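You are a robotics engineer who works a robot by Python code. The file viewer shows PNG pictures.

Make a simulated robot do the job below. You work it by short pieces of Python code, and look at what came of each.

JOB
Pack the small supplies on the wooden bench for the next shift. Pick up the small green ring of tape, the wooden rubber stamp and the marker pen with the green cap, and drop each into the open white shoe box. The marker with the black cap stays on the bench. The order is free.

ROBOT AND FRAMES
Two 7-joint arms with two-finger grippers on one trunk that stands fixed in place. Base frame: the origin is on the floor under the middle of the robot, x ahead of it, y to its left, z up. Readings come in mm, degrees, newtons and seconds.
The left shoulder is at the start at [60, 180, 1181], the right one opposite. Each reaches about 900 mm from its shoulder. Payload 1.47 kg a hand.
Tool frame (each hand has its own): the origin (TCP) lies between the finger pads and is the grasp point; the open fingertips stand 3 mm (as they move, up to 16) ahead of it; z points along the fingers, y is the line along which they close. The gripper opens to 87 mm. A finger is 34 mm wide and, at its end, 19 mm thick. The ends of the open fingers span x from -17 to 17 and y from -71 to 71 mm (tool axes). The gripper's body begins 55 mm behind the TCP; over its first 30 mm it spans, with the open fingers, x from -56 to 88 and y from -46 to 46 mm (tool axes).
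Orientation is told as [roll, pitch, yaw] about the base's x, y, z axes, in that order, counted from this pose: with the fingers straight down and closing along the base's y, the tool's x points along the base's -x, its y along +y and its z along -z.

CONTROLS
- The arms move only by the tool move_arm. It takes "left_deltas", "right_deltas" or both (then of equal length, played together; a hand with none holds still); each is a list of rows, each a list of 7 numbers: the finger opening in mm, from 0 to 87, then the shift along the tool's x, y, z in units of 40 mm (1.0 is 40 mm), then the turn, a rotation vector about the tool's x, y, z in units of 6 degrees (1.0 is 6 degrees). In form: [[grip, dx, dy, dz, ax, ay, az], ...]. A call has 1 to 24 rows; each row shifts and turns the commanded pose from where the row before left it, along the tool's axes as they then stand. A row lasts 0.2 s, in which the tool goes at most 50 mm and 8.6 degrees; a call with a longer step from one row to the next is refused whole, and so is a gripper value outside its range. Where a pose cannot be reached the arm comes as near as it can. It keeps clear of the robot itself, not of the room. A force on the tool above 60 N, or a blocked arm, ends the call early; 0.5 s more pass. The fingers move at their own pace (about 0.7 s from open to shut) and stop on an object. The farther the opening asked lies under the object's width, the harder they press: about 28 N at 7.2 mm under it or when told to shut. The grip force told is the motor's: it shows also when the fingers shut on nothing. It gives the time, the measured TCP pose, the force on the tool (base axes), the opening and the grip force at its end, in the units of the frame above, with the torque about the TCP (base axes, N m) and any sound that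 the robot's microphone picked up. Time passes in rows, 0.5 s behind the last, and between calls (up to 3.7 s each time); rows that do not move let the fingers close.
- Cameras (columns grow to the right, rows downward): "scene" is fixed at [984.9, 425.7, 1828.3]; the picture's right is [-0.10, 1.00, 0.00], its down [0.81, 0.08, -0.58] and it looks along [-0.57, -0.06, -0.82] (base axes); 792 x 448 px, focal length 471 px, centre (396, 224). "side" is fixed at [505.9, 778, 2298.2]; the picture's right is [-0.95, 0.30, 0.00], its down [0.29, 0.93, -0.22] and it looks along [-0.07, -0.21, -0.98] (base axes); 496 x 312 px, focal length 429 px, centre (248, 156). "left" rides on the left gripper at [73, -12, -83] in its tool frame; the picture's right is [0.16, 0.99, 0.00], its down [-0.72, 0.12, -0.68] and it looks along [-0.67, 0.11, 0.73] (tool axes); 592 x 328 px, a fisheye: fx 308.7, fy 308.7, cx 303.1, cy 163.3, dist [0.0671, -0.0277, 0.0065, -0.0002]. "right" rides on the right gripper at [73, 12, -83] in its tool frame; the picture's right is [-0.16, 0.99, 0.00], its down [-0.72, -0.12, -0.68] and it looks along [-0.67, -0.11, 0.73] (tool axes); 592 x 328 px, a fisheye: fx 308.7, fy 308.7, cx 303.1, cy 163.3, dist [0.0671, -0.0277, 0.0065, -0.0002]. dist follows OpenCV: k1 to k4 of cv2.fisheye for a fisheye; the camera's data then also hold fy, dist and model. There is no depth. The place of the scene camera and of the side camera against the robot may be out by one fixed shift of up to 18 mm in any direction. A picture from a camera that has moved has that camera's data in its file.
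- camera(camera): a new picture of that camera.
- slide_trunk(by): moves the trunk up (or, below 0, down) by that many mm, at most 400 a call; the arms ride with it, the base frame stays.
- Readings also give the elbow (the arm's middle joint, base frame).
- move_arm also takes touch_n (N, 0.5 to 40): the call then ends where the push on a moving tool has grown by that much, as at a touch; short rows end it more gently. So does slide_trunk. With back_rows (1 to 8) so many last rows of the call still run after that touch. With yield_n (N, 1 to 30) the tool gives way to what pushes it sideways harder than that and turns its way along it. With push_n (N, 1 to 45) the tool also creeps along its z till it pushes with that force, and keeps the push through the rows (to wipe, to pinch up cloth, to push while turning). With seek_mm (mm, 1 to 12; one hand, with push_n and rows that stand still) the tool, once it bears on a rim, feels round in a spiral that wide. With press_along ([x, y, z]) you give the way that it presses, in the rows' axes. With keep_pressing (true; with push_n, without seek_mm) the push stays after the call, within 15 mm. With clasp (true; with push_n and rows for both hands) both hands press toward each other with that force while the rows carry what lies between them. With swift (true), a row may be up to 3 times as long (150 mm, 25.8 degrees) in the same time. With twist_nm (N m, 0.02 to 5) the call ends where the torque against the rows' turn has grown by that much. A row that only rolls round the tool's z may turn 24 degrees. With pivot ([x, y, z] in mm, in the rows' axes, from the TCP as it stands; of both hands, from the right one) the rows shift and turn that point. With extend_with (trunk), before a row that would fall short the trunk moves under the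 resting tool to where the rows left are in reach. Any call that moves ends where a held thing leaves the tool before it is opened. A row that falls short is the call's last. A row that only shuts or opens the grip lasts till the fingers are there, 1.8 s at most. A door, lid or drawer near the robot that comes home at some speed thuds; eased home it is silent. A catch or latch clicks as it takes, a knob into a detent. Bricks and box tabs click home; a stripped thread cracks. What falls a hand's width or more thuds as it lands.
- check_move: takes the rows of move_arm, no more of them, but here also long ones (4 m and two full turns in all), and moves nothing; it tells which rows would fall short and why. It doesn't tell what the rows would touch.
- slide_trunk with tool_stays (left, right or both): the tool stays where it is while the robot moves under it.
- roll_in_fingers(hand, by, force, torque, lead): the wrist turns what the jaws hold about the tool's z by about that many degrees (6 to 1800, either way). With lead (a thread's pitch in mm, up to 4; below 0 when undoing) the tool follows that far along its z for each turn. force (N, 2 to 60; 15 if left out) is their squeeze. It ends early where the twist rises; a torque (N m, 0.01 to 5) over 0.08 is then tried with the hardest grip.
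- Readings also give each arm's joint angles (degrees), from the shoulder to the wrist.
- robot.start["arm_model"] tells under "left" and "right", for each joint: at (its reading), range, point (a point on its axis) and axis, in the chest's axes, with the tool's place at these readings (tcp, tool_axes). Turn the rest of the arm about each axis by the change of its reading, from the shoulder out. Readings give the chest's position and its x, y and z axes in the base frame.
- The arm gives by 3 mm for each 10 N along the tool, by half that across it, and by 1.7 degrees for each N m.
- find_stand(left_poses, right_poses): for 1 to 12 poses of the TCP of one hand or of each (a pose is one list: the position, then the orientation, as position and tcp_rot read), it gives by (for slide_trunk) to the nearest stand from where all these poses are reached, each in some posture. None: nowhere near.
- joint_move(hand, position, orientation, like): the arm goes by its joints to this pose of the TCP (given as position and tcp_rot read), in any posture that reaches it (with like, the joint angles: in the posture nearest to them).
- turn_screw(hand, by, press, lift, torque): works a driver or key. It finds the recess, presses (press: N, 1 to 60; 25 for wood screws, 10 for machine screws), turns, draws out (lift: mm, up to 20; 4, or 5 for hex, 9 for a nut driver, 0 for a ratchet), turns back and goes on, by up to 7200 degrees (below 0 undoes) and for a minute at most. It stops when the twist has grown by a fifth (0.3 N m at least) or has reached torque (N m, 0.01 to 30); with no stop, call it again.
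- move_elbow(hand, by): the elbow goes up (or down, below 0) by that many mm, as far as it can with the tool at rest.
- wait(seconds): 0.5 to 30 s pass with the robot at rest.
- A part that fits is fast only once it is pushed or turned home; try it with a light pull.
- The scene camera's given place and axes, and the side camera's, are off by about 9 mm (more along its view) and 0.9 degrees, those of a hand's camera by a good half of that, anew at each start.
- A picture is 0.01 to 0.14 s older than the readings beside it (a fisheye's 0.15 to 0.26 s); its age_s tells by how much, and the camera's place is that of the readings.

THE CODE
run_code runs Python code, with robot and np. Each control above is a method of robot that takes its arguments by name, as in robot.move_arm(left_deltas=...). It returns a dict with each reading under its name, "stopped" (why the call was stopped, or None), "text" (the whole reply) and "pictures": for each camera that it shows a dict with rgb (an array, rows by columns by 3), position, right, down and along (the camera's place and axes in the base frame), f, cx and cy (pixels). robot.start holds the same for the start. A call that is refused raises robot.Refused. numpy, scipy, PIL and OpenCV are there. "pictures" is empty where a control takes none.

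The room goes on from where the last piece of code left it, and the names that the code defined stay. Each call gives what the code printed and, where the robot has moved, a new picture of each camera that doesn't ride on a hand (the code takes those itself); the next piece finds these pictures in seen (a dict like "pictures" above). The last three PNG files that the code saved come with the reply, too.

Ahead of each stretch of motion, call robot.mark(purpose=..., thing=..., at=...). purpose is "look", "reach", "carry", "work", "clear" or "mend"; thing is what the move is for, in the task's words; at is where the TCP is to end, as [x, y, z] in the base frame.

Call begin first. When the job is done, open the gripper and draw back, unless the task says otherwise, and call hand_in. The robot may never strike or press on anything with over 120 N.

Request:
begin()

```text
The code runs in /workdir/runs/start0.
time: 0.0
left_position: [360.5, 530.2, 1305.5]
left_tcp_rot: [0.1, -0.1, 0.0]
left_contact_force: [-0.3, 0.0, 0.4]
left_torque: [0.04, 0.01, -0.01]
left_finger_gap: 86.9
left_grip_force: 0.1
left_joint angles: [34.9, 0.3, -1.5, 86.9, -16.2, 80.9, -35.5]
left_elbow: [92.2, 327.2, 1515.6]
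right_position: [464.5, 32.2, 1240.0]
right_tcp_rot: [0.0, 0.0, 0.0]
right_contact_force: [-0.6, -0.3, 0.1]
right_torque: [-0.01, -0.03, 0.01]
right_finger_gap: 86.8
right_grip_force: 0.0
right_joint angles: [-37.2, 25.5, -2.6, 96.9, -16.3, 70.1, 42.0]
right_elbow: [212.5, -179.5, 1516.8]
trunk travel left (down, up): [-180.0, 50.0]
chest position: [29.0, 0.2, 1181.4]
chest axes: [[1.0, -0.0002, 0.0], [0.0002, 1.0, 0.0], [0.0, 0.0, 1.0]]
at 0 s; pictures: scene, side
```

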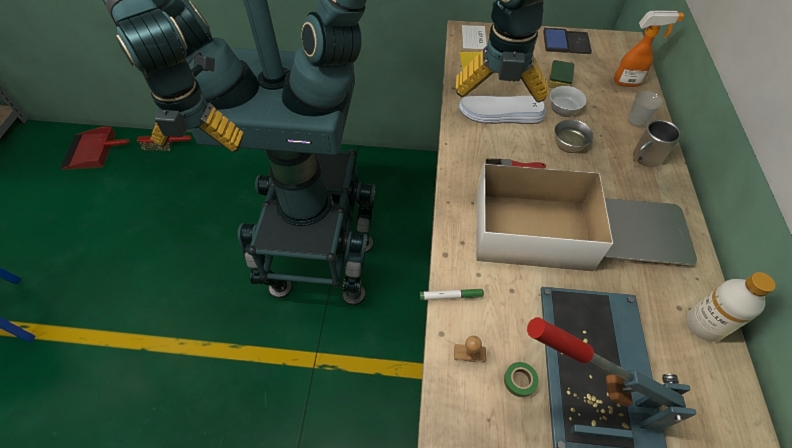

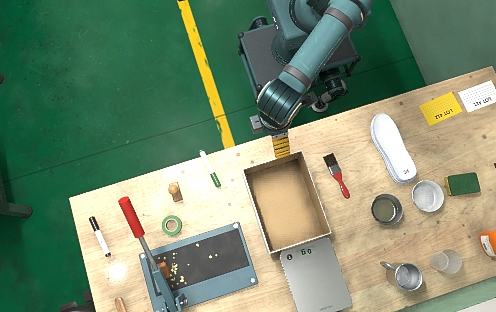

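```python
from PIL import Image
import cv2
print(robot.start.keys())
P=robot.start['pictures']
for k,p in P.items():
    print(k,{a:b for a,b in p.items() if a!='rgb'})
print(robot.start['arm_model'])
def save(p,name,box=None,s=2):
    im=Image.fromarray(np.asarray(p['rgb']).astype(np.uint8))
    if box: im=im.crop(box)
    im=im.resize((int(im.width*s),int(im.height*s)),Image.BICUBIC); im.save(name)
save(P['scene'],'a.png',(400,130,720,448),4)
save(P['side'],'b.png',(60,110,360,312),4)
L0=robot.camera(camera='left')['pictures']['left']
print({a:b for a,b in L0.items() if a!='rgb'})
save(L0,'c.png')
```

```text
dict_keys(['stopped', 'text', 'time', 'left_position', 'left_tcp_rot', 'left_contact_force', 'left_torque', 'left_finger_gap', 'left_grip_force', 'left_joint angles', 'left_elbow', 'right_position', 'right_tcp_rot', 'right_contact_force', 'right_torque', 'right_finger_gap', 'right_grip_force', 'right_joint angles', 'right_elbow', 'trunk travel left (down, up)', 'chest position', 'chest axes', 'pictures', 'arm_model'])
scene {'position': array([ 984.9,  425.7, 1828.3]), 'right': array([-0.0969,  0.9953,  0.    ]), 'down': array([ 0.8139,  0.0792, -0.5756]), 'along': array([-0.5729, -0.0558, -0.8177]), 'f': 471.2, 'cx': 396.0, 'cy': 224.0, 'age_s': 0.045}
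right {'position': array([ 390.6,   42.1, 1323.4]), 'right': array([1.582e-01, 9.875e-01, 6.000e-04]), 'down': array([ 0.7238, -0.1163,  0.6801]), 'along': array([ 0.6716, -0.1071, -0.7331]), 'f': 308.7, 'cx': 303.1, 'cy': 163.3, 'fy': 308.7, 'dist': array([ 0.0671, -0.0277,  0.0065, -0.0002]), 'model': 'fisheye', 'age_s': 0.23}
left {'position': array([ 288. ,  519.2, 1387.6]), 'right': array([-0.1583,  0.9874, -0.0012]), 'down': array([0.7235, 0.1167, 0.6803]), 'along': array([ 0.6719,  0.1068, -0.7329]), 'f': 308.7, 'cx': 303.1, 'cy': 163.3, 'fy': 308.7, 'dist': array([ 0.0671, -0.0277,  0.0065, -0.0002]), 'model': 'fisheye', 'age_s': 0.158}
side {'position': array([ 505.9,  778. , 2298.2]), 'right': array([-0.9537,  0.3008,  0.    ]), 'down': array([ 0.2937,  0.9311, -0.2162]), 'along': array([-0.065 , -0.2062, -0.9764]), 'f': 428.6, 'cx': 248.0, 'cy': 156.0, 'age_s': 0.061}
{'left': {'at': [34.89, 0.33, -1.47, 86.9, -16.23, 80.92, -35.46], 'range': [[-129.0, 129.0], [-84.0, 118.0], [-147.0, 147.0], [2.0, 147.0], [-164.0, 164.0], [-115.0, 115.0], [-172.0, 172.0]], 'point': [[30.0, 122.9, -155.6], [30.0, 179.7, 0.0], [30.5, 217.5, 102.5], [62.0, 326.5, 333.7], [147.0, 399.9, 352.3], [330.8, 530.8, 316.2], [330.8, 530.8, 246.2]], 'axis': [[0.0, 0.3429, 0.9394], [-0.572, 0.7705, -0.2813], [-0.0048, -0.346, -0.9382], [-0.5929, 0.7565, -0.276], [-0.8044, -0.5728, 0.1578], [-0.5801, 0.8146, 0.0], [0.0, 0.0, 1.0]], 'slides': [False, False, False, False, False, False, False], 'tcp': [330.8, 530.8, 123.8], 'tool_axes': [[-1.0, 0.0001, 0.0], [0.0001, 1.0, 0.0001], [0.0, 0.0, -1.0]]}, 'right': {'at': [-37.18, 25.5, -2.58, 96.94, -16.26, 70.06, 42.01], 'range': [[-129.0, 129.0], [-84.0, 118.0], [-147.0, 147.0], [2.0, 147.0], [-164.0, 164.0], [-115.0, 115.0], [-172.0, 172.0]], 'point':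 [[30.0, -122.9, -155.6], [30.0, -179.7, 0.0], [67.5, -186.8, 102.3], [182.9, -179.9, 332.5], [274.1, -111.9, 329.7], [433.8, 31.8, 251.8], [433.8, 31.8, 181.8]], 'axis': [[0.0, 0.3429, -0.9394], [-0.6043, 0.7485, 0.2732], [0.3431, -0.0651, 0.9371], [-0.5714, 0.7774, 0.2632], [0.6986, 0.629, -0.3411], [-0.6691, 0.7432, -0.0001], [0.0001, 0.0, -1.0]], 'slides': [False, False, False, False, False, False, False], 'tcp': [433.8, 31.8, 59.3], 'tool_axes': [[-1.0, 0.0003, -0.0001], [0.0003, 1.0, 0.0], [0.0001, 0.0, -1.0]]}}
{'position': array([ 288. ,  519.2, 1387.6]), 'right': array([-0.1583,  0.9874, -0.0012]), 'down': array([0.7235, 0.1167, 0.6803]), 'along': array([ 0.6719,  0.1068, -0.7329]), 'f': 308.7, 'cx': 303.1, 'cy': 163.3, 'fy': 308.7, 'dist': array([ 0.0671, -0.0277,  0.0065, -0.0002]), 'model': 'fisheye', 'age_s': 0.158}
at 0 s; pictures: a.png, b.png, c.png
```

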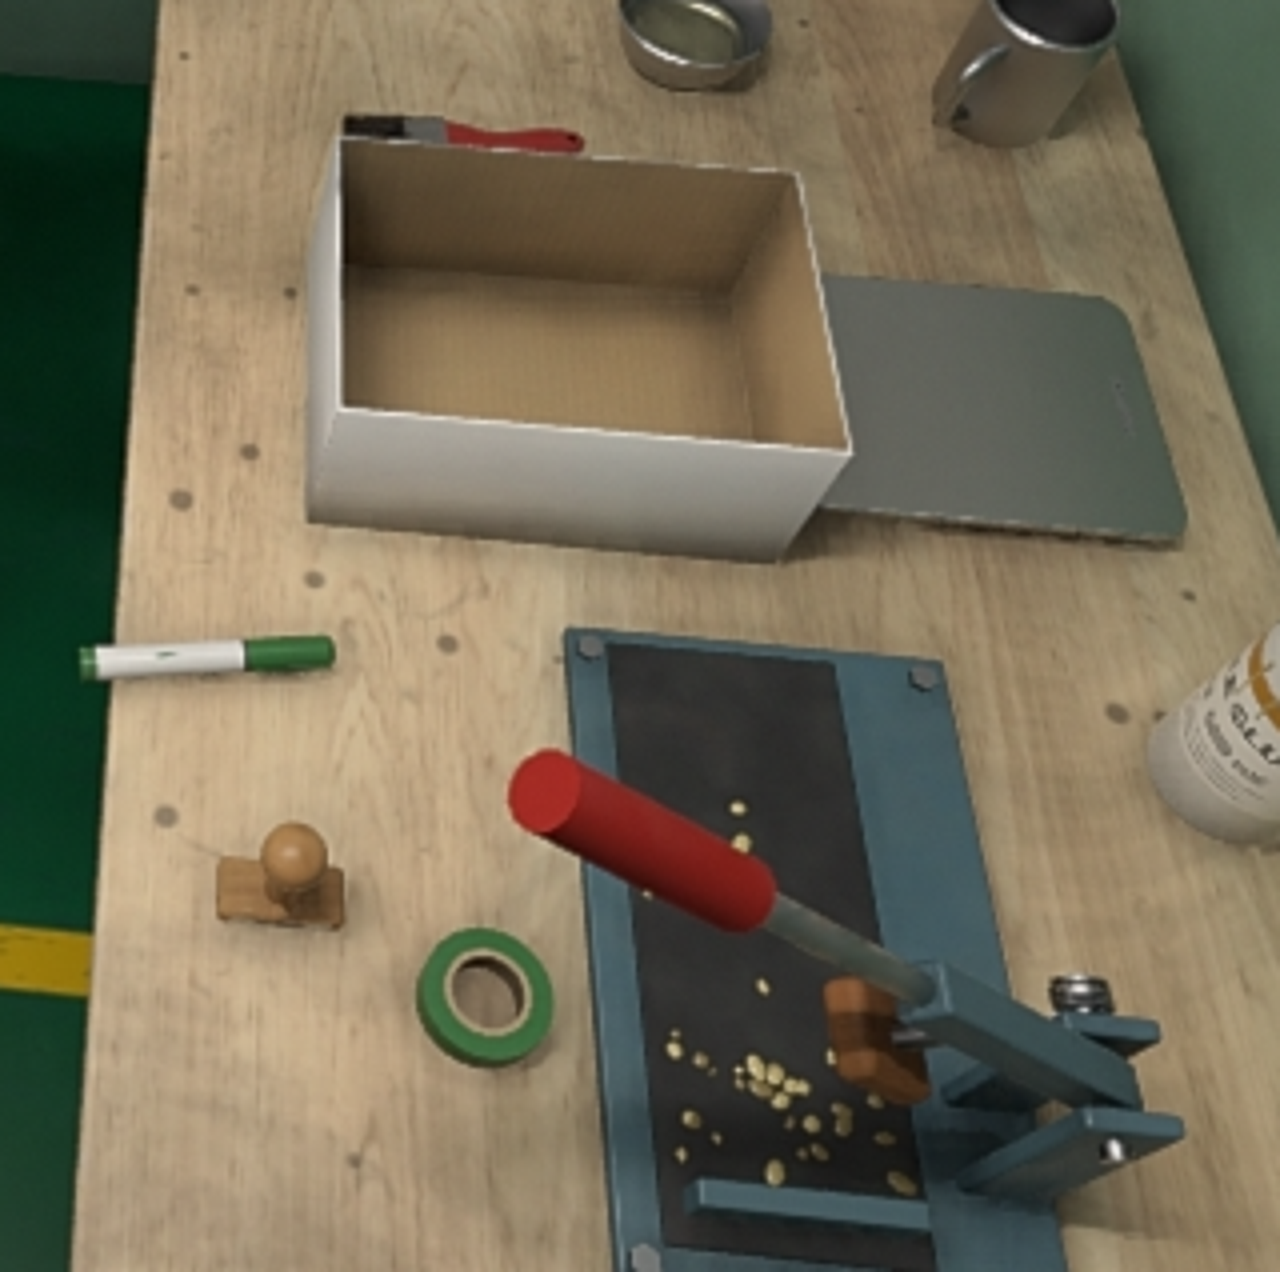

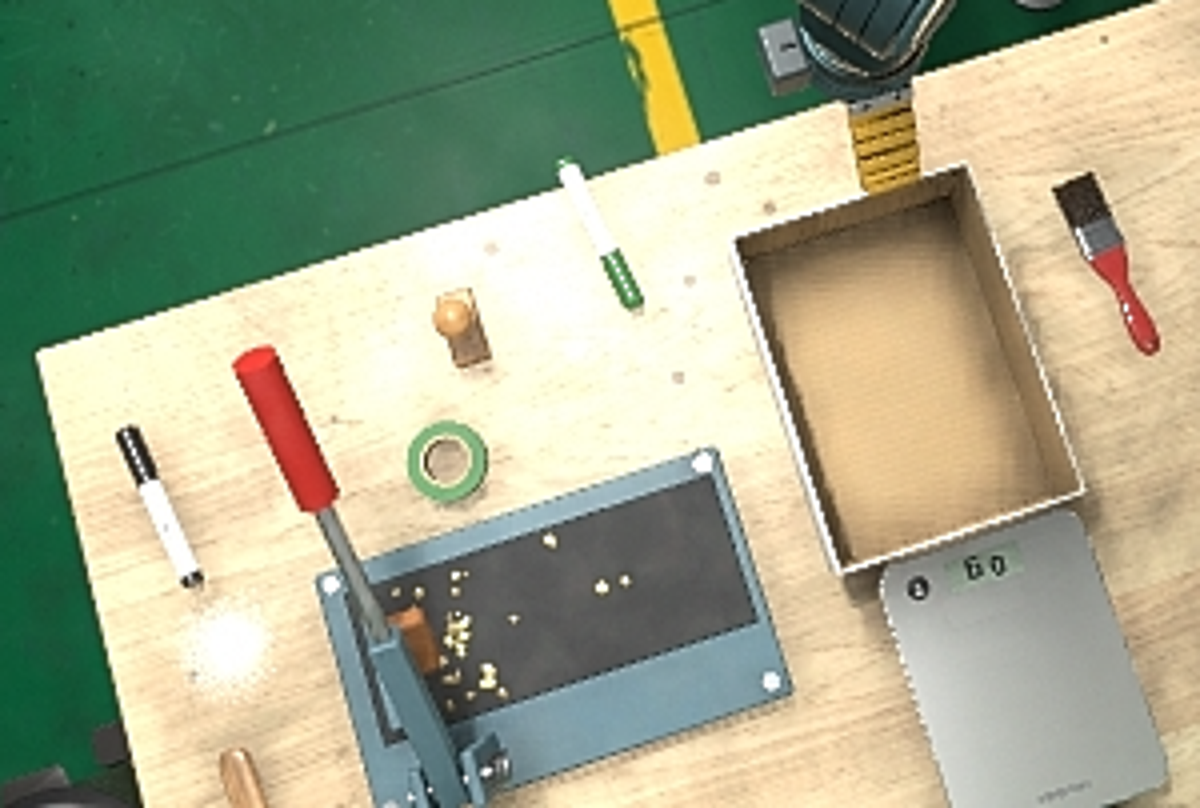

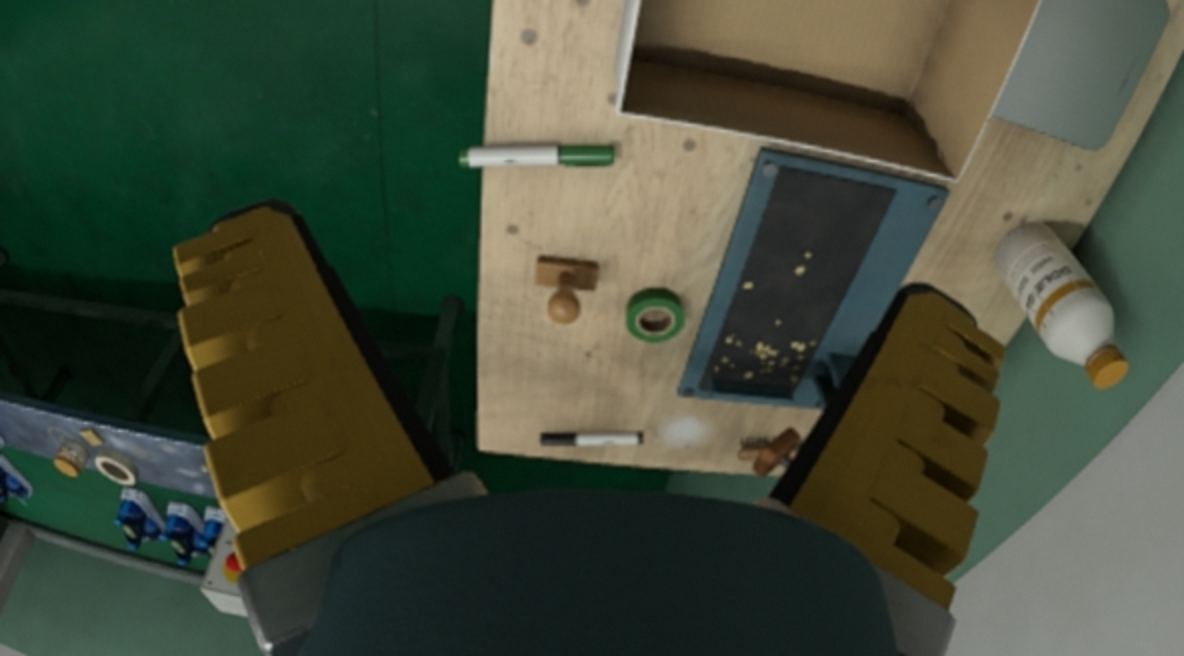

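```python
from scipy.spatial.transform import Rotation as Rot
def ray(p,u,v):
    if p.get('model')=='fisheye':
        K=np.array([[p['f'],0,p['cx']],[0,p['fy'],p['cy']],[0,0,1]])
        x,y=cv2.fisheye.undistortPoints(np.array([[[u,v]]],float),K,np.array(p['dist'],float))[0,0]
    else:
        x,y=(u-p['cx'])/p['f'],(v-p['cy'])/p['f']
    d=x*np.array(p['right'])+y*np.array(p['down'])+np.array(p['along'])
    return np.array(p['position'],float),d/np.linalg.norm(d)
def proj(p,X):
    d=np.array(X,float)-p['position']
    x,y,z=d@p['right'],d@p['down'],d@p['along']
    if p.get('model')=='fisheye':
        r=np.hypot(x,y); th=np.arctan2(r,z); k=p['dist']
        td=th*(1+k[0]*th**2+k[1]*th**4+k[2]*th**6+k[3]*th**8)
        return np.array([p['cx']+p['f']*td*x/r,p['cy']+p['fy']*td*y/r])
    return np.array([p['cx']+p['f']*x/z,p['cy']+p['f']*y/z])
def tri(obs):
    A=np.zeros((3,3));b=np.zeros(3);rs=[ray(*o) for o in obs]
    for o,d in rs:
        M=np.eye(3)-np.outer(d,d);A+=M;b+=M@o
    X=np.linalg.solve(A,b)
    return X.round(1),[round(float(np.linalg.norm(np.cross(X-o,d))),1) for o,d in rs]
def onz(p,u,v,z):
    o,d=ray(p,u,v);return o+d*(z-o[2])/d[2]
S=P['scene'];D=P['side']
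sc=lambda u,v:(S,400+u/4-.5,130+v/4-.5)
sd=lambda u,v:(D,60+u/4-.5,110+v/4-.5)
lf=lambda u,v:(L0,u/2-.5,v/2-.5)
F={'mk_tail':[sc(82,662),sd(564,160),lf(460,158)],
'mk_cap':[sc(334,651),sd(635,307),lf(615,154)],
'knob':[sc(294,855),sd(452,316),lf(563,307)],
'tape':[sc(485,990),sd(446,461),lf(655,319)],
'knot1':[sc(166,817),sd(491,248),lf(512,229)],
'knot2':[sc(447,643),sd(678,377),lf(689,145)],
'knot3':[sc(180,499),sd(712,178),lf(529,37)],
'knot4':[sc(314,579),sd(689,281),lf(613,99)],
'knot5':[sc(249,452),sd(769,207)],
'bolt1':[sc(590,646),sd(703,461),lf(769,171)],
'bolt2':[sc(923,677),sd(771,681),lf(933,201)],
'bolt3':[sc(645,1256),sd(331,583),lf(689,392)],
'box_a':[sc(341,407),sd(734,240),lf(621,111)],
'box_b':[sc(850,452),sd(841,573),lf(953,181)],
'box_c':[sc(799,174),sd(1084,491)],
'box_d':[sc(340,138),sd(966,165)],
'lever_top':[sc(545,792),sd(255,358)],
'lever_low':[sc(765,898),sd(321,505)],
'corner':[sd(37,353),lf(477,450)]}
for k,o in F.items(): print(k,*tri(o), tri(o[:2])[0])
save(P['right'],'a.png')
```

```text
mk_tail [543.5 430.6 937.6] [6.4, 14.8, 10.2] [555.1 432.5 973.9]
mk_cap [523.  560.4 935.8] [6.5, 13.7, 9.1] [534.5 560.2 968.3]
knob [656.8 534.  979.9] [8.9, 16.5, 10.3] [ 665.8  533.7 1022.1]
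tape [697.  631.  933.9] [9.4, 16.0, 9.1] [703.8 628.5 974.2]
knot1 [619.5 478.5 922.4] [7.8, 15.9, 10.2] [629.6 479.8 964.2]
knot2 [507.6 621.5 927. ] [6.3, 12.2, 8.1] [518.1 620.6 955.8]
knot3 [434.9 478.7 935.3] [3.9, 12.0, 9.2] [446.7 478.7 960.9]
knot4 [476.9 551.5 930.9] [5.3, 12.0, 8.3] [488.1 551.6 958.4]
knot5 [410.4 514.9 957.7] [0.1, 0.1] [410.4 514.9 957.7]
bolt1 [509.9 691.3 941.8] [6.7, 10.2, 7.3] [518.7 689.9 967.3]
bolt2 [509.2 863.6 932.2] [9.5, 10.4, 8.7] [517.1 859.8 960.1]
bolt3 [806.7 695.1 928.3] [10.5, 17.2, 9.5] [809.4 689.7 973.4]
box_a [ 439.   549.8 1041.1] [4.7, 10.1, 7.0] [ 449.2  550.  1061.9]
box_b [ 440.5  799.8 1032.5] [9.8, 7.5, 9.3] [ 447.3  799.3 1054.5]
box_c [ 265.4  799.3 1055. ] [0.0, 0.0] [ 265.4  799.3 1055. ]
box_d [ 269.5  549.7 1062.2] [0.7, 0.7] [ 269.5  549.7 1062.2]
lever_top [ 747.6  573.7 1294.1] [3.3, 3.3] [ 747.6  573.7 1294.1]
lever_low [ 747.1  660.8 1226.1] [3.0, 3.0] [ 747.1  660.8 1226.1]
corner [1020.2  441.8  879.3] [6.9, 6.9] [1020.2  441.8  879.3]
at 0 s; pictures: a.png
```

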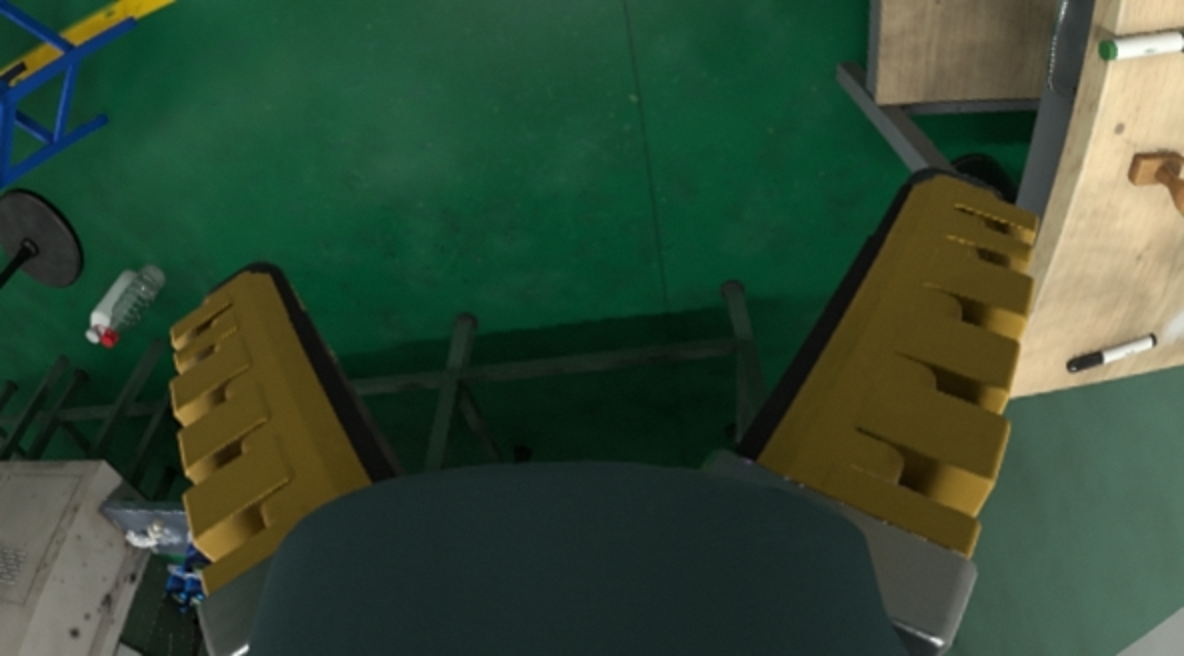

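```python
save(S,'a.png',(430,0,590,130),7)
save(S,'b.png',(120,60,280,180),7)
save(P['right'],'c.png',(492,0,592,210),6)
```

```text
at 0 s; pictures: a.png, b.png, c.png
```

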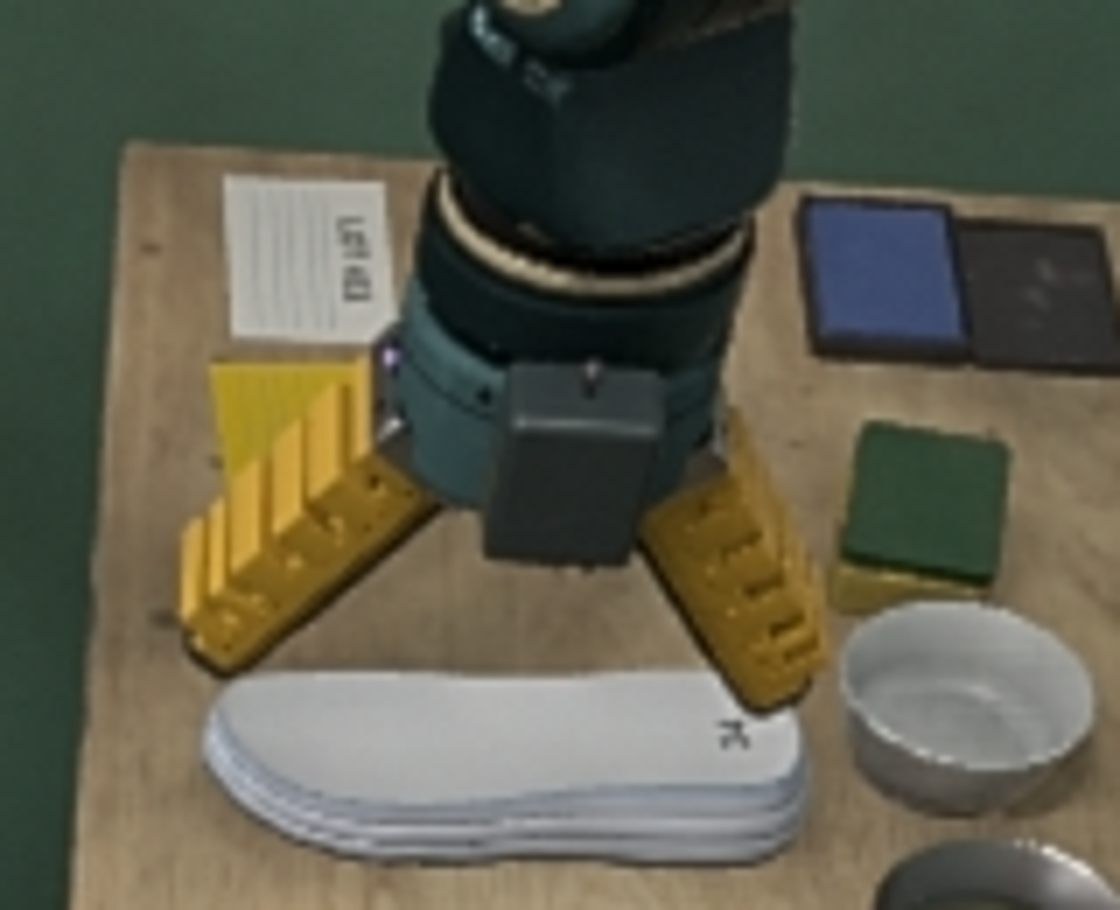

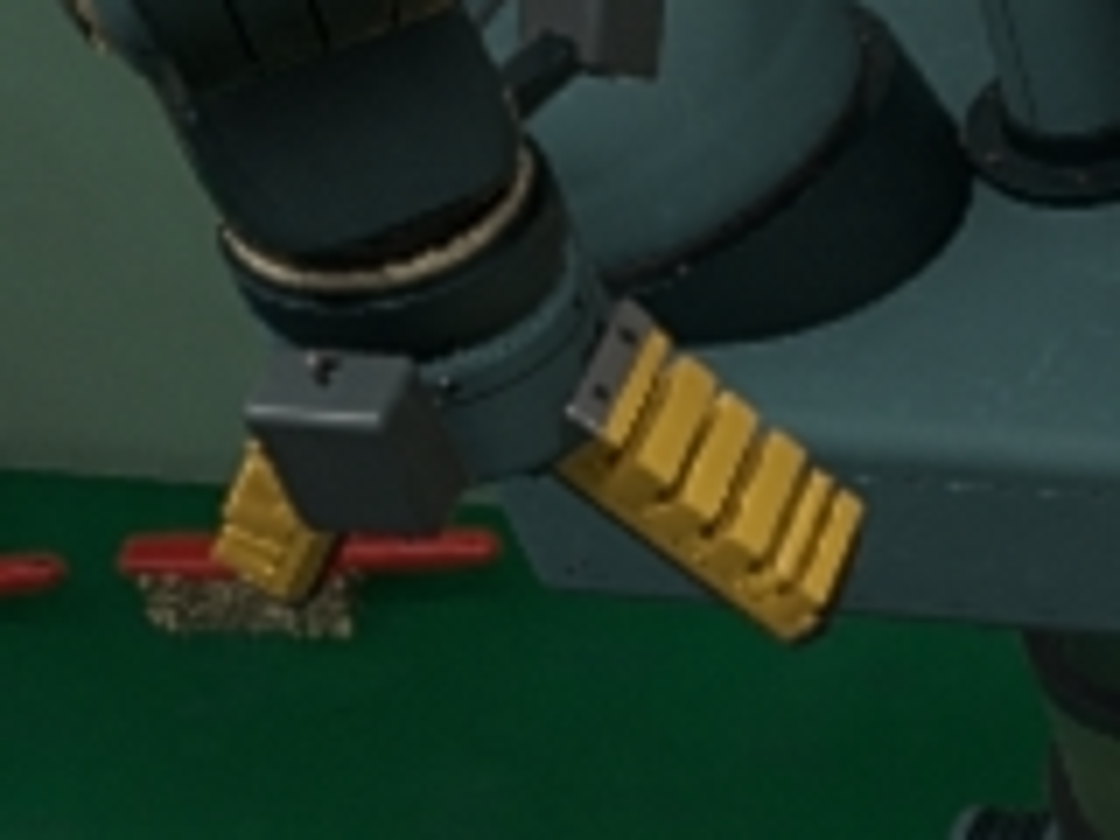

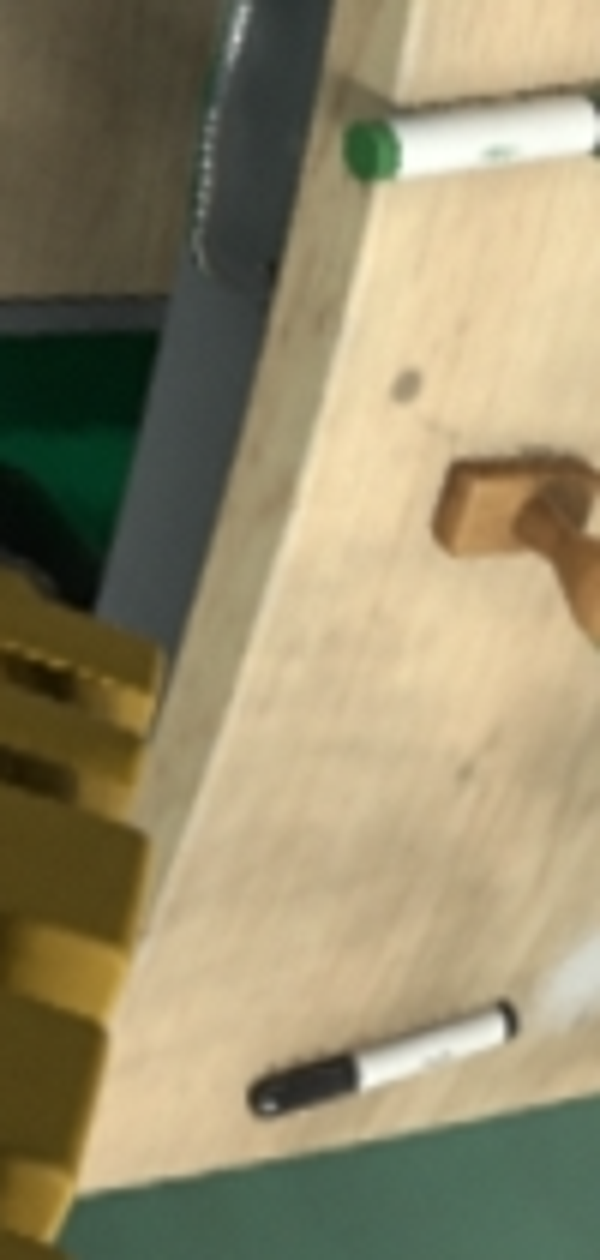

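```python
from scipy.optimize import least_squares
R0=P['right']
rt=lambda u,v:(R0,492+u/6-.5,v/6-.5)
for p,n in((S,'S'),(D,'D'),(L0,'L'),(R0,'R')): p['name']=n
F['mk_tail'].append(rt(360,153))
F['knot1'].append(rt(406,386))
F['knot6']=[sc(355,1160),sd(334,420),lf(589,354),rt(465,770)]
F['mk_logo']=[sc(166,656),lf(512,160)]
F['bk_cap']=[sd(126,428),lf(541,439),rt(252,1103)]
F['bk_tail']=[sd(194,584),lf(643,438),rt(514,1016)]
F['boxfoot_a']=[sc(308,521)]
F['boxfoot_b']=[sc(780,560)]
F['card1']=[(S,430+224/7-.5,176/7-.5)]
del F['card1']
plane=['knot1','knot2','knot3','knot4','knot5','knot6','corner','boxfoot_a','boxfoot_b']
known=[((S,430+222/7-.5,675/7-.5),[360.5+17,530.2-56,1305.5-3],2.),((S,430+762/7-.5,715/7-.5),[360.5+17,530.2+56,1305.5-3],2.),
((S,120+795/7-.5,60+645/7-.5),[464.5+17,32.2+56,1237],2.),((S,120+297/7-.5,60+603/7-.5),[464.5+17,32.2-56,1237],2.)]
for o,X,s in known: print(proj(o[0],X)-o[1:])
def corr(p,c):
    M=np.array([p['right'],p['down'],p['along']]).T
    M2=M@Rot.from_rotvec(np.radians(c[3:])).as_matrix()
    q=dict(p);q['position']=p['position']+M@c[:3];q['right'],q['down'],q['along']=M2.T
    return q
def BA(F,plane,known,z0=None):
    names=list(F);cn='SDLR'
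    x0=np.concatenate([np.zeros(24),np.zeros(3),[940]]+[tri(F[k])[0] if len(F[k])>1 else onz(*F[k][0],940) for k in names])
    def res(x):
        C={n:x[6*i:6*i+6] for i,n in enumerate(cn)};sh=x[24:27];z=x[27];r=[]
        for n,p in (('S',S),('D',D)):
            M=np.array([p['right'],p['down'],p['along']])
            r+=list((C[n][:3]-M@sh)/[5,5,9])+list(C[n][3:]/.55)
        for n in 'LR': r+=list(C[n][:3]/[3,3,4])+list(C[n][3:]/.33)
        r+=list(sh/8)
        if z0: r.append((z-z0)/1)
        cc={}
        def g(p):
            if id(p) not in cc: cc[id(p)]=corr(p,C[p['name']])
            return cc[id(p)]
        for i,k in enumerate(names):
            X=x[28+3*i:31+3*i]
            for p,u,v in F[k]: r+=list((proj(g(p),X)-[u,v])/.5)
            if k in plane:r.append((X[2]-z)/.3)
        for (p,u,v),X,s in known: r+=list((proj(g(p),X)-[u,v])/s)
        return np.array(r)
    s=least_squares(res,x0,loss='soft_l1',f_scale=2,x_scale='jac')
    x=s.x;sd_=np.sqrt(np.diag(np.linalg.inv(s.jac.T@s.jac)))
    C={n:x[6*i:6*i+6] for i,n in enumerate(cn)}
    print('cost',s.cost,'z',x[27],sd_[27],'shift',x[24:27].round(1))
    for n in cn: print(n,C[n].round(2))
    pts={k:x[28+3*i:31+3*i] for i,k in enumerate(names)}
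    for i,k in enumerate(names): print(k,pts[k].round(1),sd_[28+3*i:31+3*i].round(1),[round(float(np.linalg.norm(proj(corr(p,C[p['name']]),pts[k])-[u,v])),1) for p,u,v in F[k]])
    return C,pts,x[27]
C,pts,zb=BA(F,plane,known)
```

```text
[-0.09825626 13.87814077]
[-8.40449518 12.67127292]
[-8.17482356 15.09412032]
[-1.59650642 16.29872663]
cost 27.05410891506915 z 890.0045625569032 4.4884865759027885 shift [ 7.8 -1.6 -8.7]
S [-4.67 13.49 -0.51 -0.73 -0.16 -0.27]
D [-7.61  4.52 15.91 -0.21  0.78  0.19]
L [-0.27 -2.3  -5.92  0.08 -0.15  0.04]
R [ 1.45  1.62  1.07 -0.33  0.35  0.12]
mk_tail [547.8 427.2 901. ] [2.6 2.4 4.3] [0.5, 0.1, 0.4, 0.2]
mk_cap [526.7 562.4 898.7] [2.8 2.8 4.6] [0.3, 0.3, 0.2]
knob [663.7 535.1 952.7] [2.9 2.7 4.1] [0.3, 0.5, 0.2]
tape [704.4 634.1 907.1] [3.3 3.2 4.5] [0.3, 0.5, 0.1]
knot1 [625.8 477.7 890. ] [2.9 2.6 4.5] [0.1, 0.1, 0.4, 0.4]
knot2 [510.9 626.  890. ] [2.8 3.1 4.5] [0.1, 0.1, 0.1]
knot3 [434.7 476.8 890. ] [2.7 2.5 4.5] [0.1, 0.1, 0.1]
knot4 [479. 553. 890.] [2.7 2.8 4.5] [0.1, 0.1, 0.2]
knot5 [398.1 514.9 890. ] [3.  2.8 4.5] [0.2, 0.2]
bolt1 [513.6 698.1 908.1] [2.9 3.4 4.6] [0.3, 0.5, 0.3]
bolt2 [511.9 874.3 903.1] [3.2 4.5 4.8] [0.0, 0.3, 0.2]
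bolt3 [815.2 699.5 905.1] [3.8 3.7 4.8] [0.1, 0.6, 0.3]
box_a [ 440.8  551.2 1006.3] [2.5 2.5 3.7] [0.4, 0.5, 0.1]
box_b [ 442.3  808.5 1006.2] [2.9 3.9 3.9] [0.2, 0.8, 0.5]
box_c [ 252.   810.  1003.2] [3.7 4.1 5.3] [0.2, 0.2]
box_d [ 253.2  550.7 1004.7] [3.5 2.8 5. ] [0.0, 0.0]
lever_top [ 749.4  576.  1251.5] [3.2 2.9 3.8] [0.2, 0.3]
lever_low [ 750.2  667.3 1182.4] [3.3 3.2 3.8] [0.3, 0.7]
corner [998.8 447.3 890. ] [4.9 3.3 4.5] [0.5, 0.4]
knot6 [784.3 574.  890. ] [3.5 3.1 4.5] [0.2, 0.2, 0.3, 0.2]
mk_logo [542.1 473.1 905.1] [2.7 2.5 4.4] [0.3, 0.2]
bk_cap [944.4 531.2 898.1] [4.7 3.3 5.1] [0.7, 0.6, 0.6]
bk_tail [919.1 665.6 899. ] [4.6 3.7 5.2] [0.2, 0.3, 0.4]
boxfoot_a [441.6 549.7 890. ] [3.1 2.9 4.5] [0.0]
boxfoot_b [439.7 813.5 890. ] [3.5 4.4 4.5] [0.0]
at 0 s; pictures: none, as the robot has not moved
```

```python
Sc,Dc,Lc=corr(S,C['S']),corr(D,C['D']),corr(L0,C['L'])
RB=np.diag([-1.,1,-1])
def Rm(rpy): return Rot.from_euler('xyz',rpy,degrees=True).as_matrix()@RB
def rpy(R): return Rot.from_matrix(R@RB.T).as_euler('xyz',degrees=True)
st=robot.start
p0=np.array(st['left_position']);Rt0=Rm(st['left_tcp_rot'])
for uv in [(452,474),(370,343),(292,208),(275,199),(215,221),(173,248),(770,497),(840,385),(903,288),(920,284),(968,308),(1003,345)]:
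    o,d=ray(L0,uv[0]/2-.5,uv[1]/2-.5);o=Rt0.T@(o-p0);d=Rt0.T@d
    print(uv,(o+d*(17-o[0])/d[0]).round(1))
s_=lambda u,v,z:onz(Sc,400+u/4-.5,130+v/4-.5,z).round(1)
print('tape',[s_(*a,908) for a in[(417,990),(553,995),(485,927),(485,1057)]],[s_(*a,908) for a in[(453,990),(524,992)]])
print('stamp base',[s_(*a,908) for a in[(218,856),(344,868),(344,922),(217,914)]])
print('knob',[s_(*a,953) for a in[(261,855),(328,855)]])
print('marker',[s_(*a,899) for a in[(170,642),(170,675),(290,636),(290,671)]])
from PIL import ImageDraw
im=Image.fromarray(S['rgb']).crop((110,20,270,180)).resize((1120,1120),Image.BICUBIC);dr=ImageDraw.Draw(im)
pr=np.array(st['right_position'])
for t in [(73,12,-83),(88,12,-55),(88,12,-85),(0,0,0),(-56,0,-55),(-56,0,-85),(0,0,-192)]:
    u,v=(proj(Sc,pr+RB@np.array(t))+.5-[110,20])*7;dr.ellipse((u-4,v-4,u+4,v+4),fill='red');dr.text((u+6,v),str(t))
im.save('a.png')
save(L0,'b.png',(220,60,380,190),7)
def row(pa,Ra,pb,Rb,g):
    return [float(g)]+list(Ra.T@(np.array(pb)-pa)/40)+list(np.degrees(Rot.from_matrix(Ra.T@Rb).as_rotvec())/6)
for nm,pp,oo in [('mk',[537,495,906],[0,0,99]),('st',[664,535,950],[0,-15,35]),('tp30',[704,634,910],[0,-30,35]),('tp35',[704,634,910],[0,-35,35]),('tp40',[704,634,910],[0,-40,35])]:
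    print(nm,Rm(oo)[:,2].round(2),robot.check_move(left_deltas=[row(p0,Rt0,pp,Rm(oo),87)])['text'])
```

```text
(452, 474) [ 17.  -18.5 -46.9]
(370, 343) [ 17.  -31.9 -29.6]
(292, 208) [ 17.  -53.7  -2.2]
(275, 199) [ 17.  -57.8  -0. ]
(215, 221) [ 17.  -65.3  -7.7]
(173, 248) [ 17.  -68.8 -15.5]
(770, 497) [ 17.   16.4 -46.3]
(840, 385) [ 17.   30.3 -27.6]
(903, 288) [17.  51.  -2.1]
(920, 284) [17.  55.7  0.1]
(968, 308) [17.  64.5 -4.8]
(1003, 345) [ 17.   68.  -13.9]
tape [array([707.7, 600.9, 908. ]), array([703.4, 665.7, 908. ]), array([673.5, 634.8, 908. ]), array([735.9, 631.9, 908. ])] [array([705.9, 618.1, 908. ]), array([703.4, 652. , 908. ])]
stamp base [array([650.9, 503.6, 908. ]), array([650.6, 566.3, 908. ]), array([678. , 566.2, 908. ]), array([680.4, 504.1, 908. ])]
knob [array([665.3, 519.9, 953. ]), array([662.1, 551.6, 953. ])]
marker [array([530.3, 474.6, 899. ]), array([549.9, 475.5, 899. ]), array([520.1, 539.2, 899. ]), array([540.9, 539.4, 899. ])]
mk [ 0.  0. -1.] every row is in reach
st [ 0.21  0.15 -0.97] every row is in reach
tp30 [ 0.41  0.29 -0.87] every row is in reach
tp35 [ 0.47  0.33 -0.82] every row is in reach
tp40 [ 0.53  0.37 -0.77] every row is in reach
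at 0 s; pictures: scene, side, a.png, b.png
```

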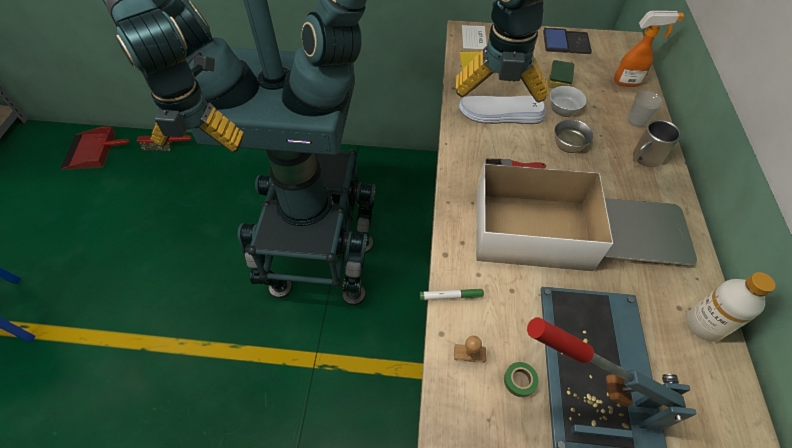

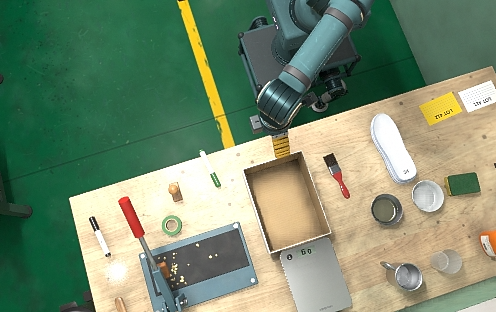

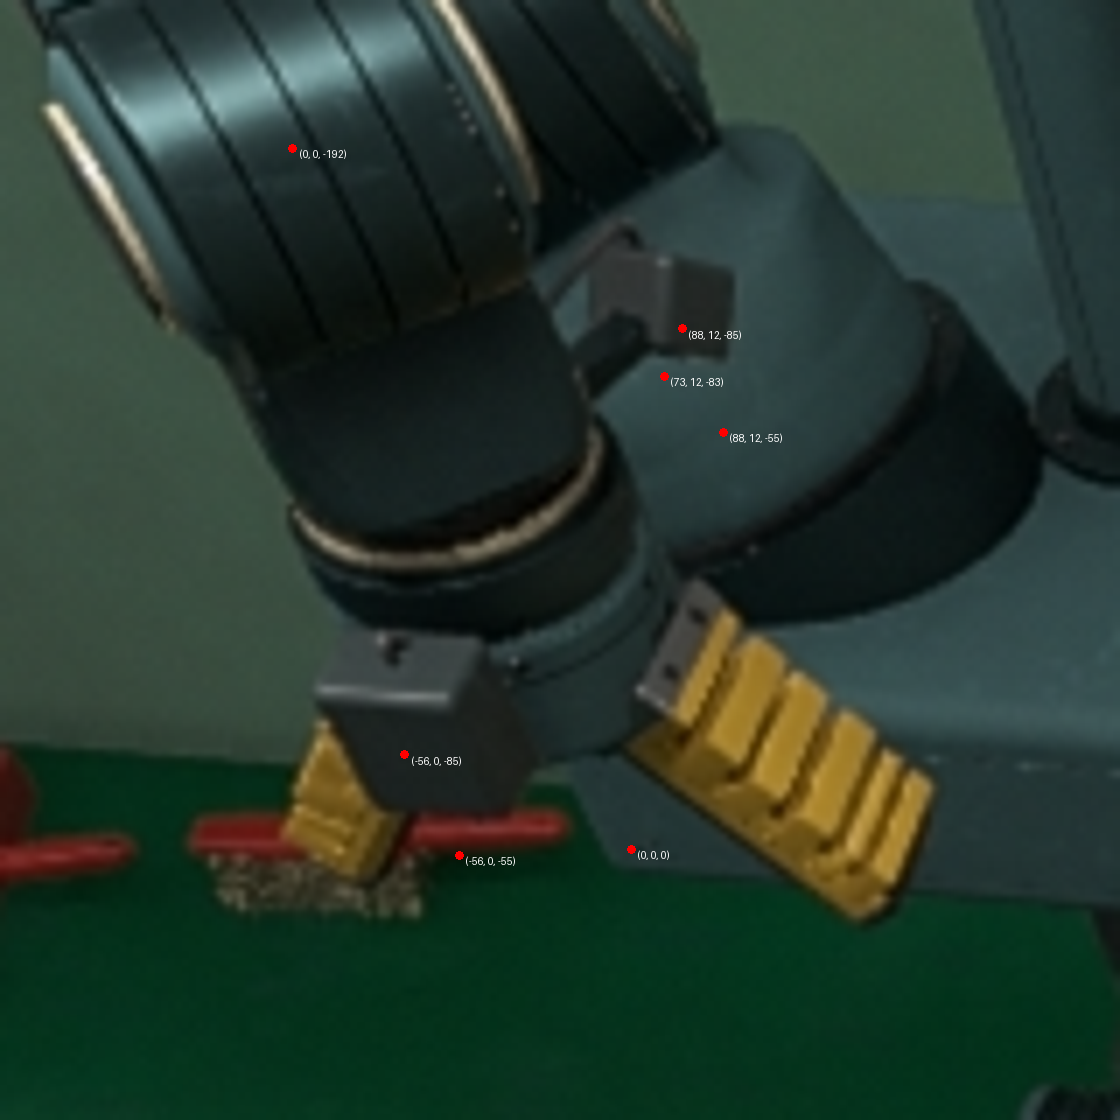

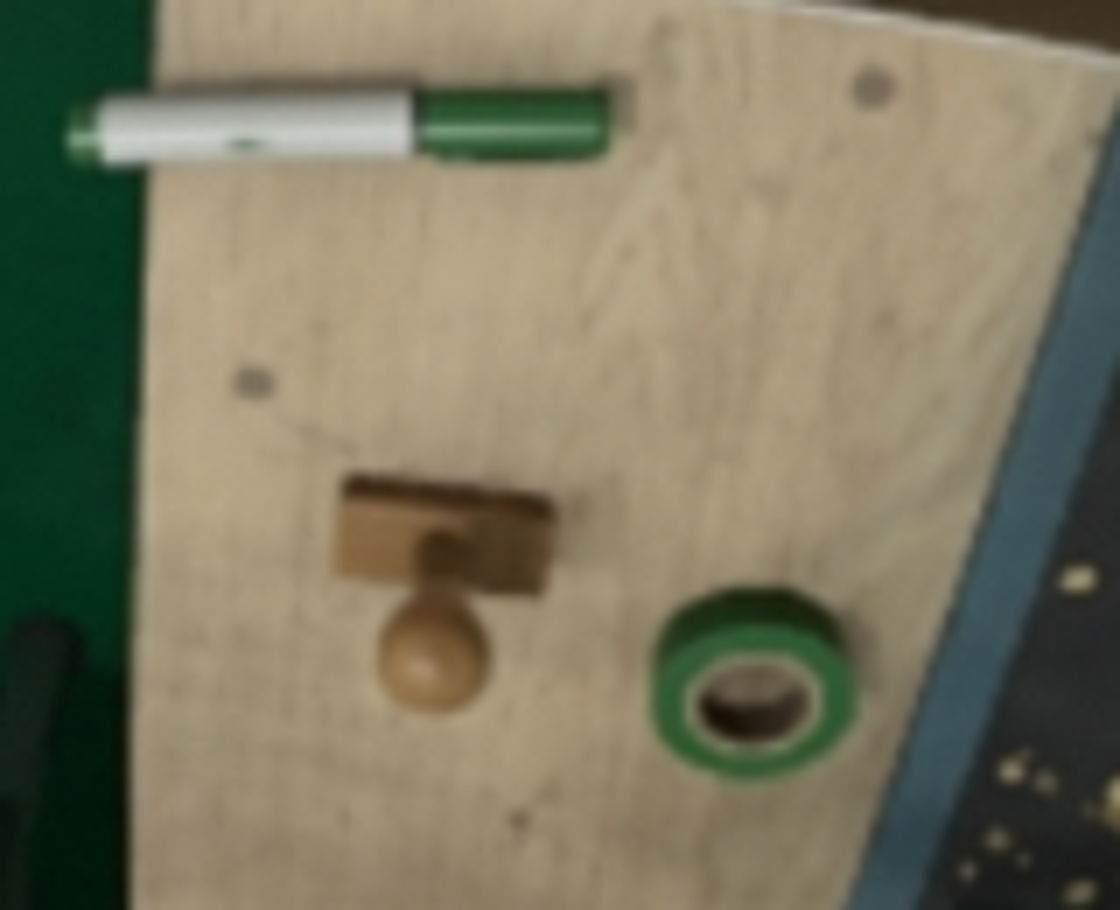

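```python
from scipy.interpolate import PchipInterpolator
from scipy.spatial.transform import Slerp
last=robot.start
def pose(): return np.array(last['left_position'],float),Rm(last['left_tcp_rot'])
def plan(wps,g0,vmax=42,wmax=7.8,start=None):
    # wps: (position, rpy, opening); smooth path with eased ends
    p,R=start or pose()
    Ps=np.array([p]+[w[0] for w in wps],float);Rs=Rot.from_matrix([R]+[Rm(w[1]) for w in wps]);G=[g0]+[w[2] for w in wps]
    seg=[max(np.linalg.norm(Ps[i+1]-Ps[i])/vmax,np.degrees((Rs[i].inv()*Rs[i+1]).magnitude())/wmax,1e-3) for i in range(len(wps))]
    T=np.r_[0,np.cumsum(seg)];fp=PchipInterpolator(T,Ps);fr=Slerp(T,Rs)
    tt=np.linspace(0,T[-1],600);pp=fp(tt);rr=fr(tt)
    ds=np.maximum(np.linalg.norm(np.diff(pp,axis=0),axis=1)/vmax,np.degrees((rr[:-1].inv()*rr[1:]).magnitude())/wmax)
    s=np.r_[0,np.cumsum(ds)];n=1
    while True:
        w=np.array([min(1,.4*(i+1),.3*(n-i)) for i in range(n)])
        if w.sum()>=s[-1]:break
        n+=1
    ts=np.clip(np.interp(np.r_[0,np.cumsum(w)]/w.sum()*s[-1],s,tt),0,T[-1])
    pp=fp(ts);rr=fr(ts).as_matrix();gg=np.interp(ts,T,G)
    return [row(pp[i],rr[i],pp[i+1],rr[i+1],gg[i+1]) for i in range(n)]
def show(r):
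    print({k:r[k] for k in ['stopped','time','left_position','left_tcp_rot','left_contact_force','left_finger_gap','left_grip_force','left_joint angles','left_elbow','chest position'] if k in r})
    for l in r['text'].split('\n'):
        if not l.startswith(('left_','right_','time','chest','trunk')):print('  ',l)
def run(rows,**kw):
    global last
    last=robot.move_arm(left_deltas=[[float(a) for a in r] for r in rows],**kw);show(last);return last
def cam(name='c.png'):
    p=robot.camera(camera='left')['pictures']['left'];p['name']='L';save(p,name);return p
rows=plan([([520,499,1075],[0,0,82],52),([537,496,965],[0,0,99],52)],87)
print(len(rows),robot.check_move(left_deltas=rows)['text'])
robot.mark(purpose='reach',thing='marker pen with the green cap',at=[537,496,909])
run(rows)
print(last['pictures'].keys())
L1=cam()
```

```text
16 every row is in reach
{'stopped': None, 'time': 3.7, 'left_position': [536.7, 496.5, 964.4], 'left_tcp_rot': [0.0, 0.1, 99.0], 'left_contact_force': [0.7, -0.3, -0.4], 'left_finger_gap': 53.3, 'left_grip_force': 4.5, 'left_joint angles': [24.8, 42.1, -12.2, 83.6, -12.2, 44.5, 73.8], 'left_elbow': [302.0, 375.5, 1373.0], 'chest position': [28.9, 0.2, 1181.3]}
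   left joints allow a turn about the tool's z of: [280.0, -140.0]
dict_keys([])
at 4 s; pictures: scene, side, c.png
```

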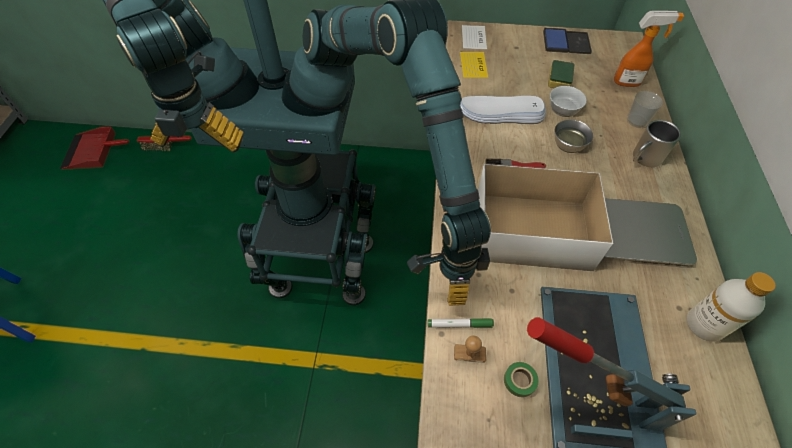

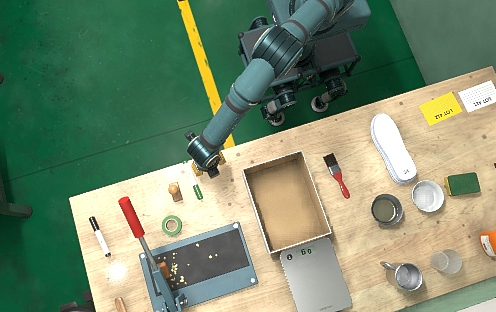

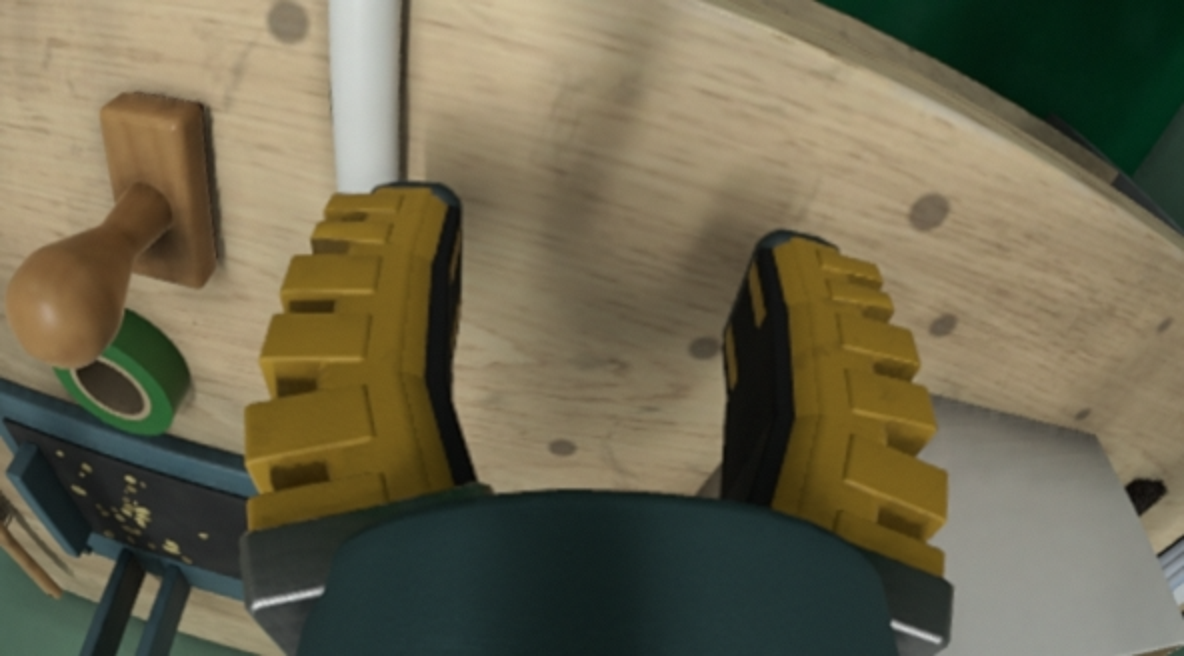

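```python
S1=seen['scene'];D1=seen['side'];S1['name']='S';D1['name']='D'
r=robot.camera(camera='scene');S2=r['pictures']['scene'];S2['name']='S';print(r['text'][:200])
L2=cam()
print(np.abs(S2['rgb'][310:335,420:500].astype(int)-S1['rgb'][310:335,420:500]).mean(),np.abs(L2['rgb'][:90,150:220].astype(int)-L1['rgb'][:90,150:220]).mean())
save(S2,'a.png',(410,260,570,410),7)
save(D1,'b.png',(140,130,260,250),8)
```

```text
taken
4.648166666666667 28.745343915343916
at 4 s; pictures: c.png, a.png, b.png
```

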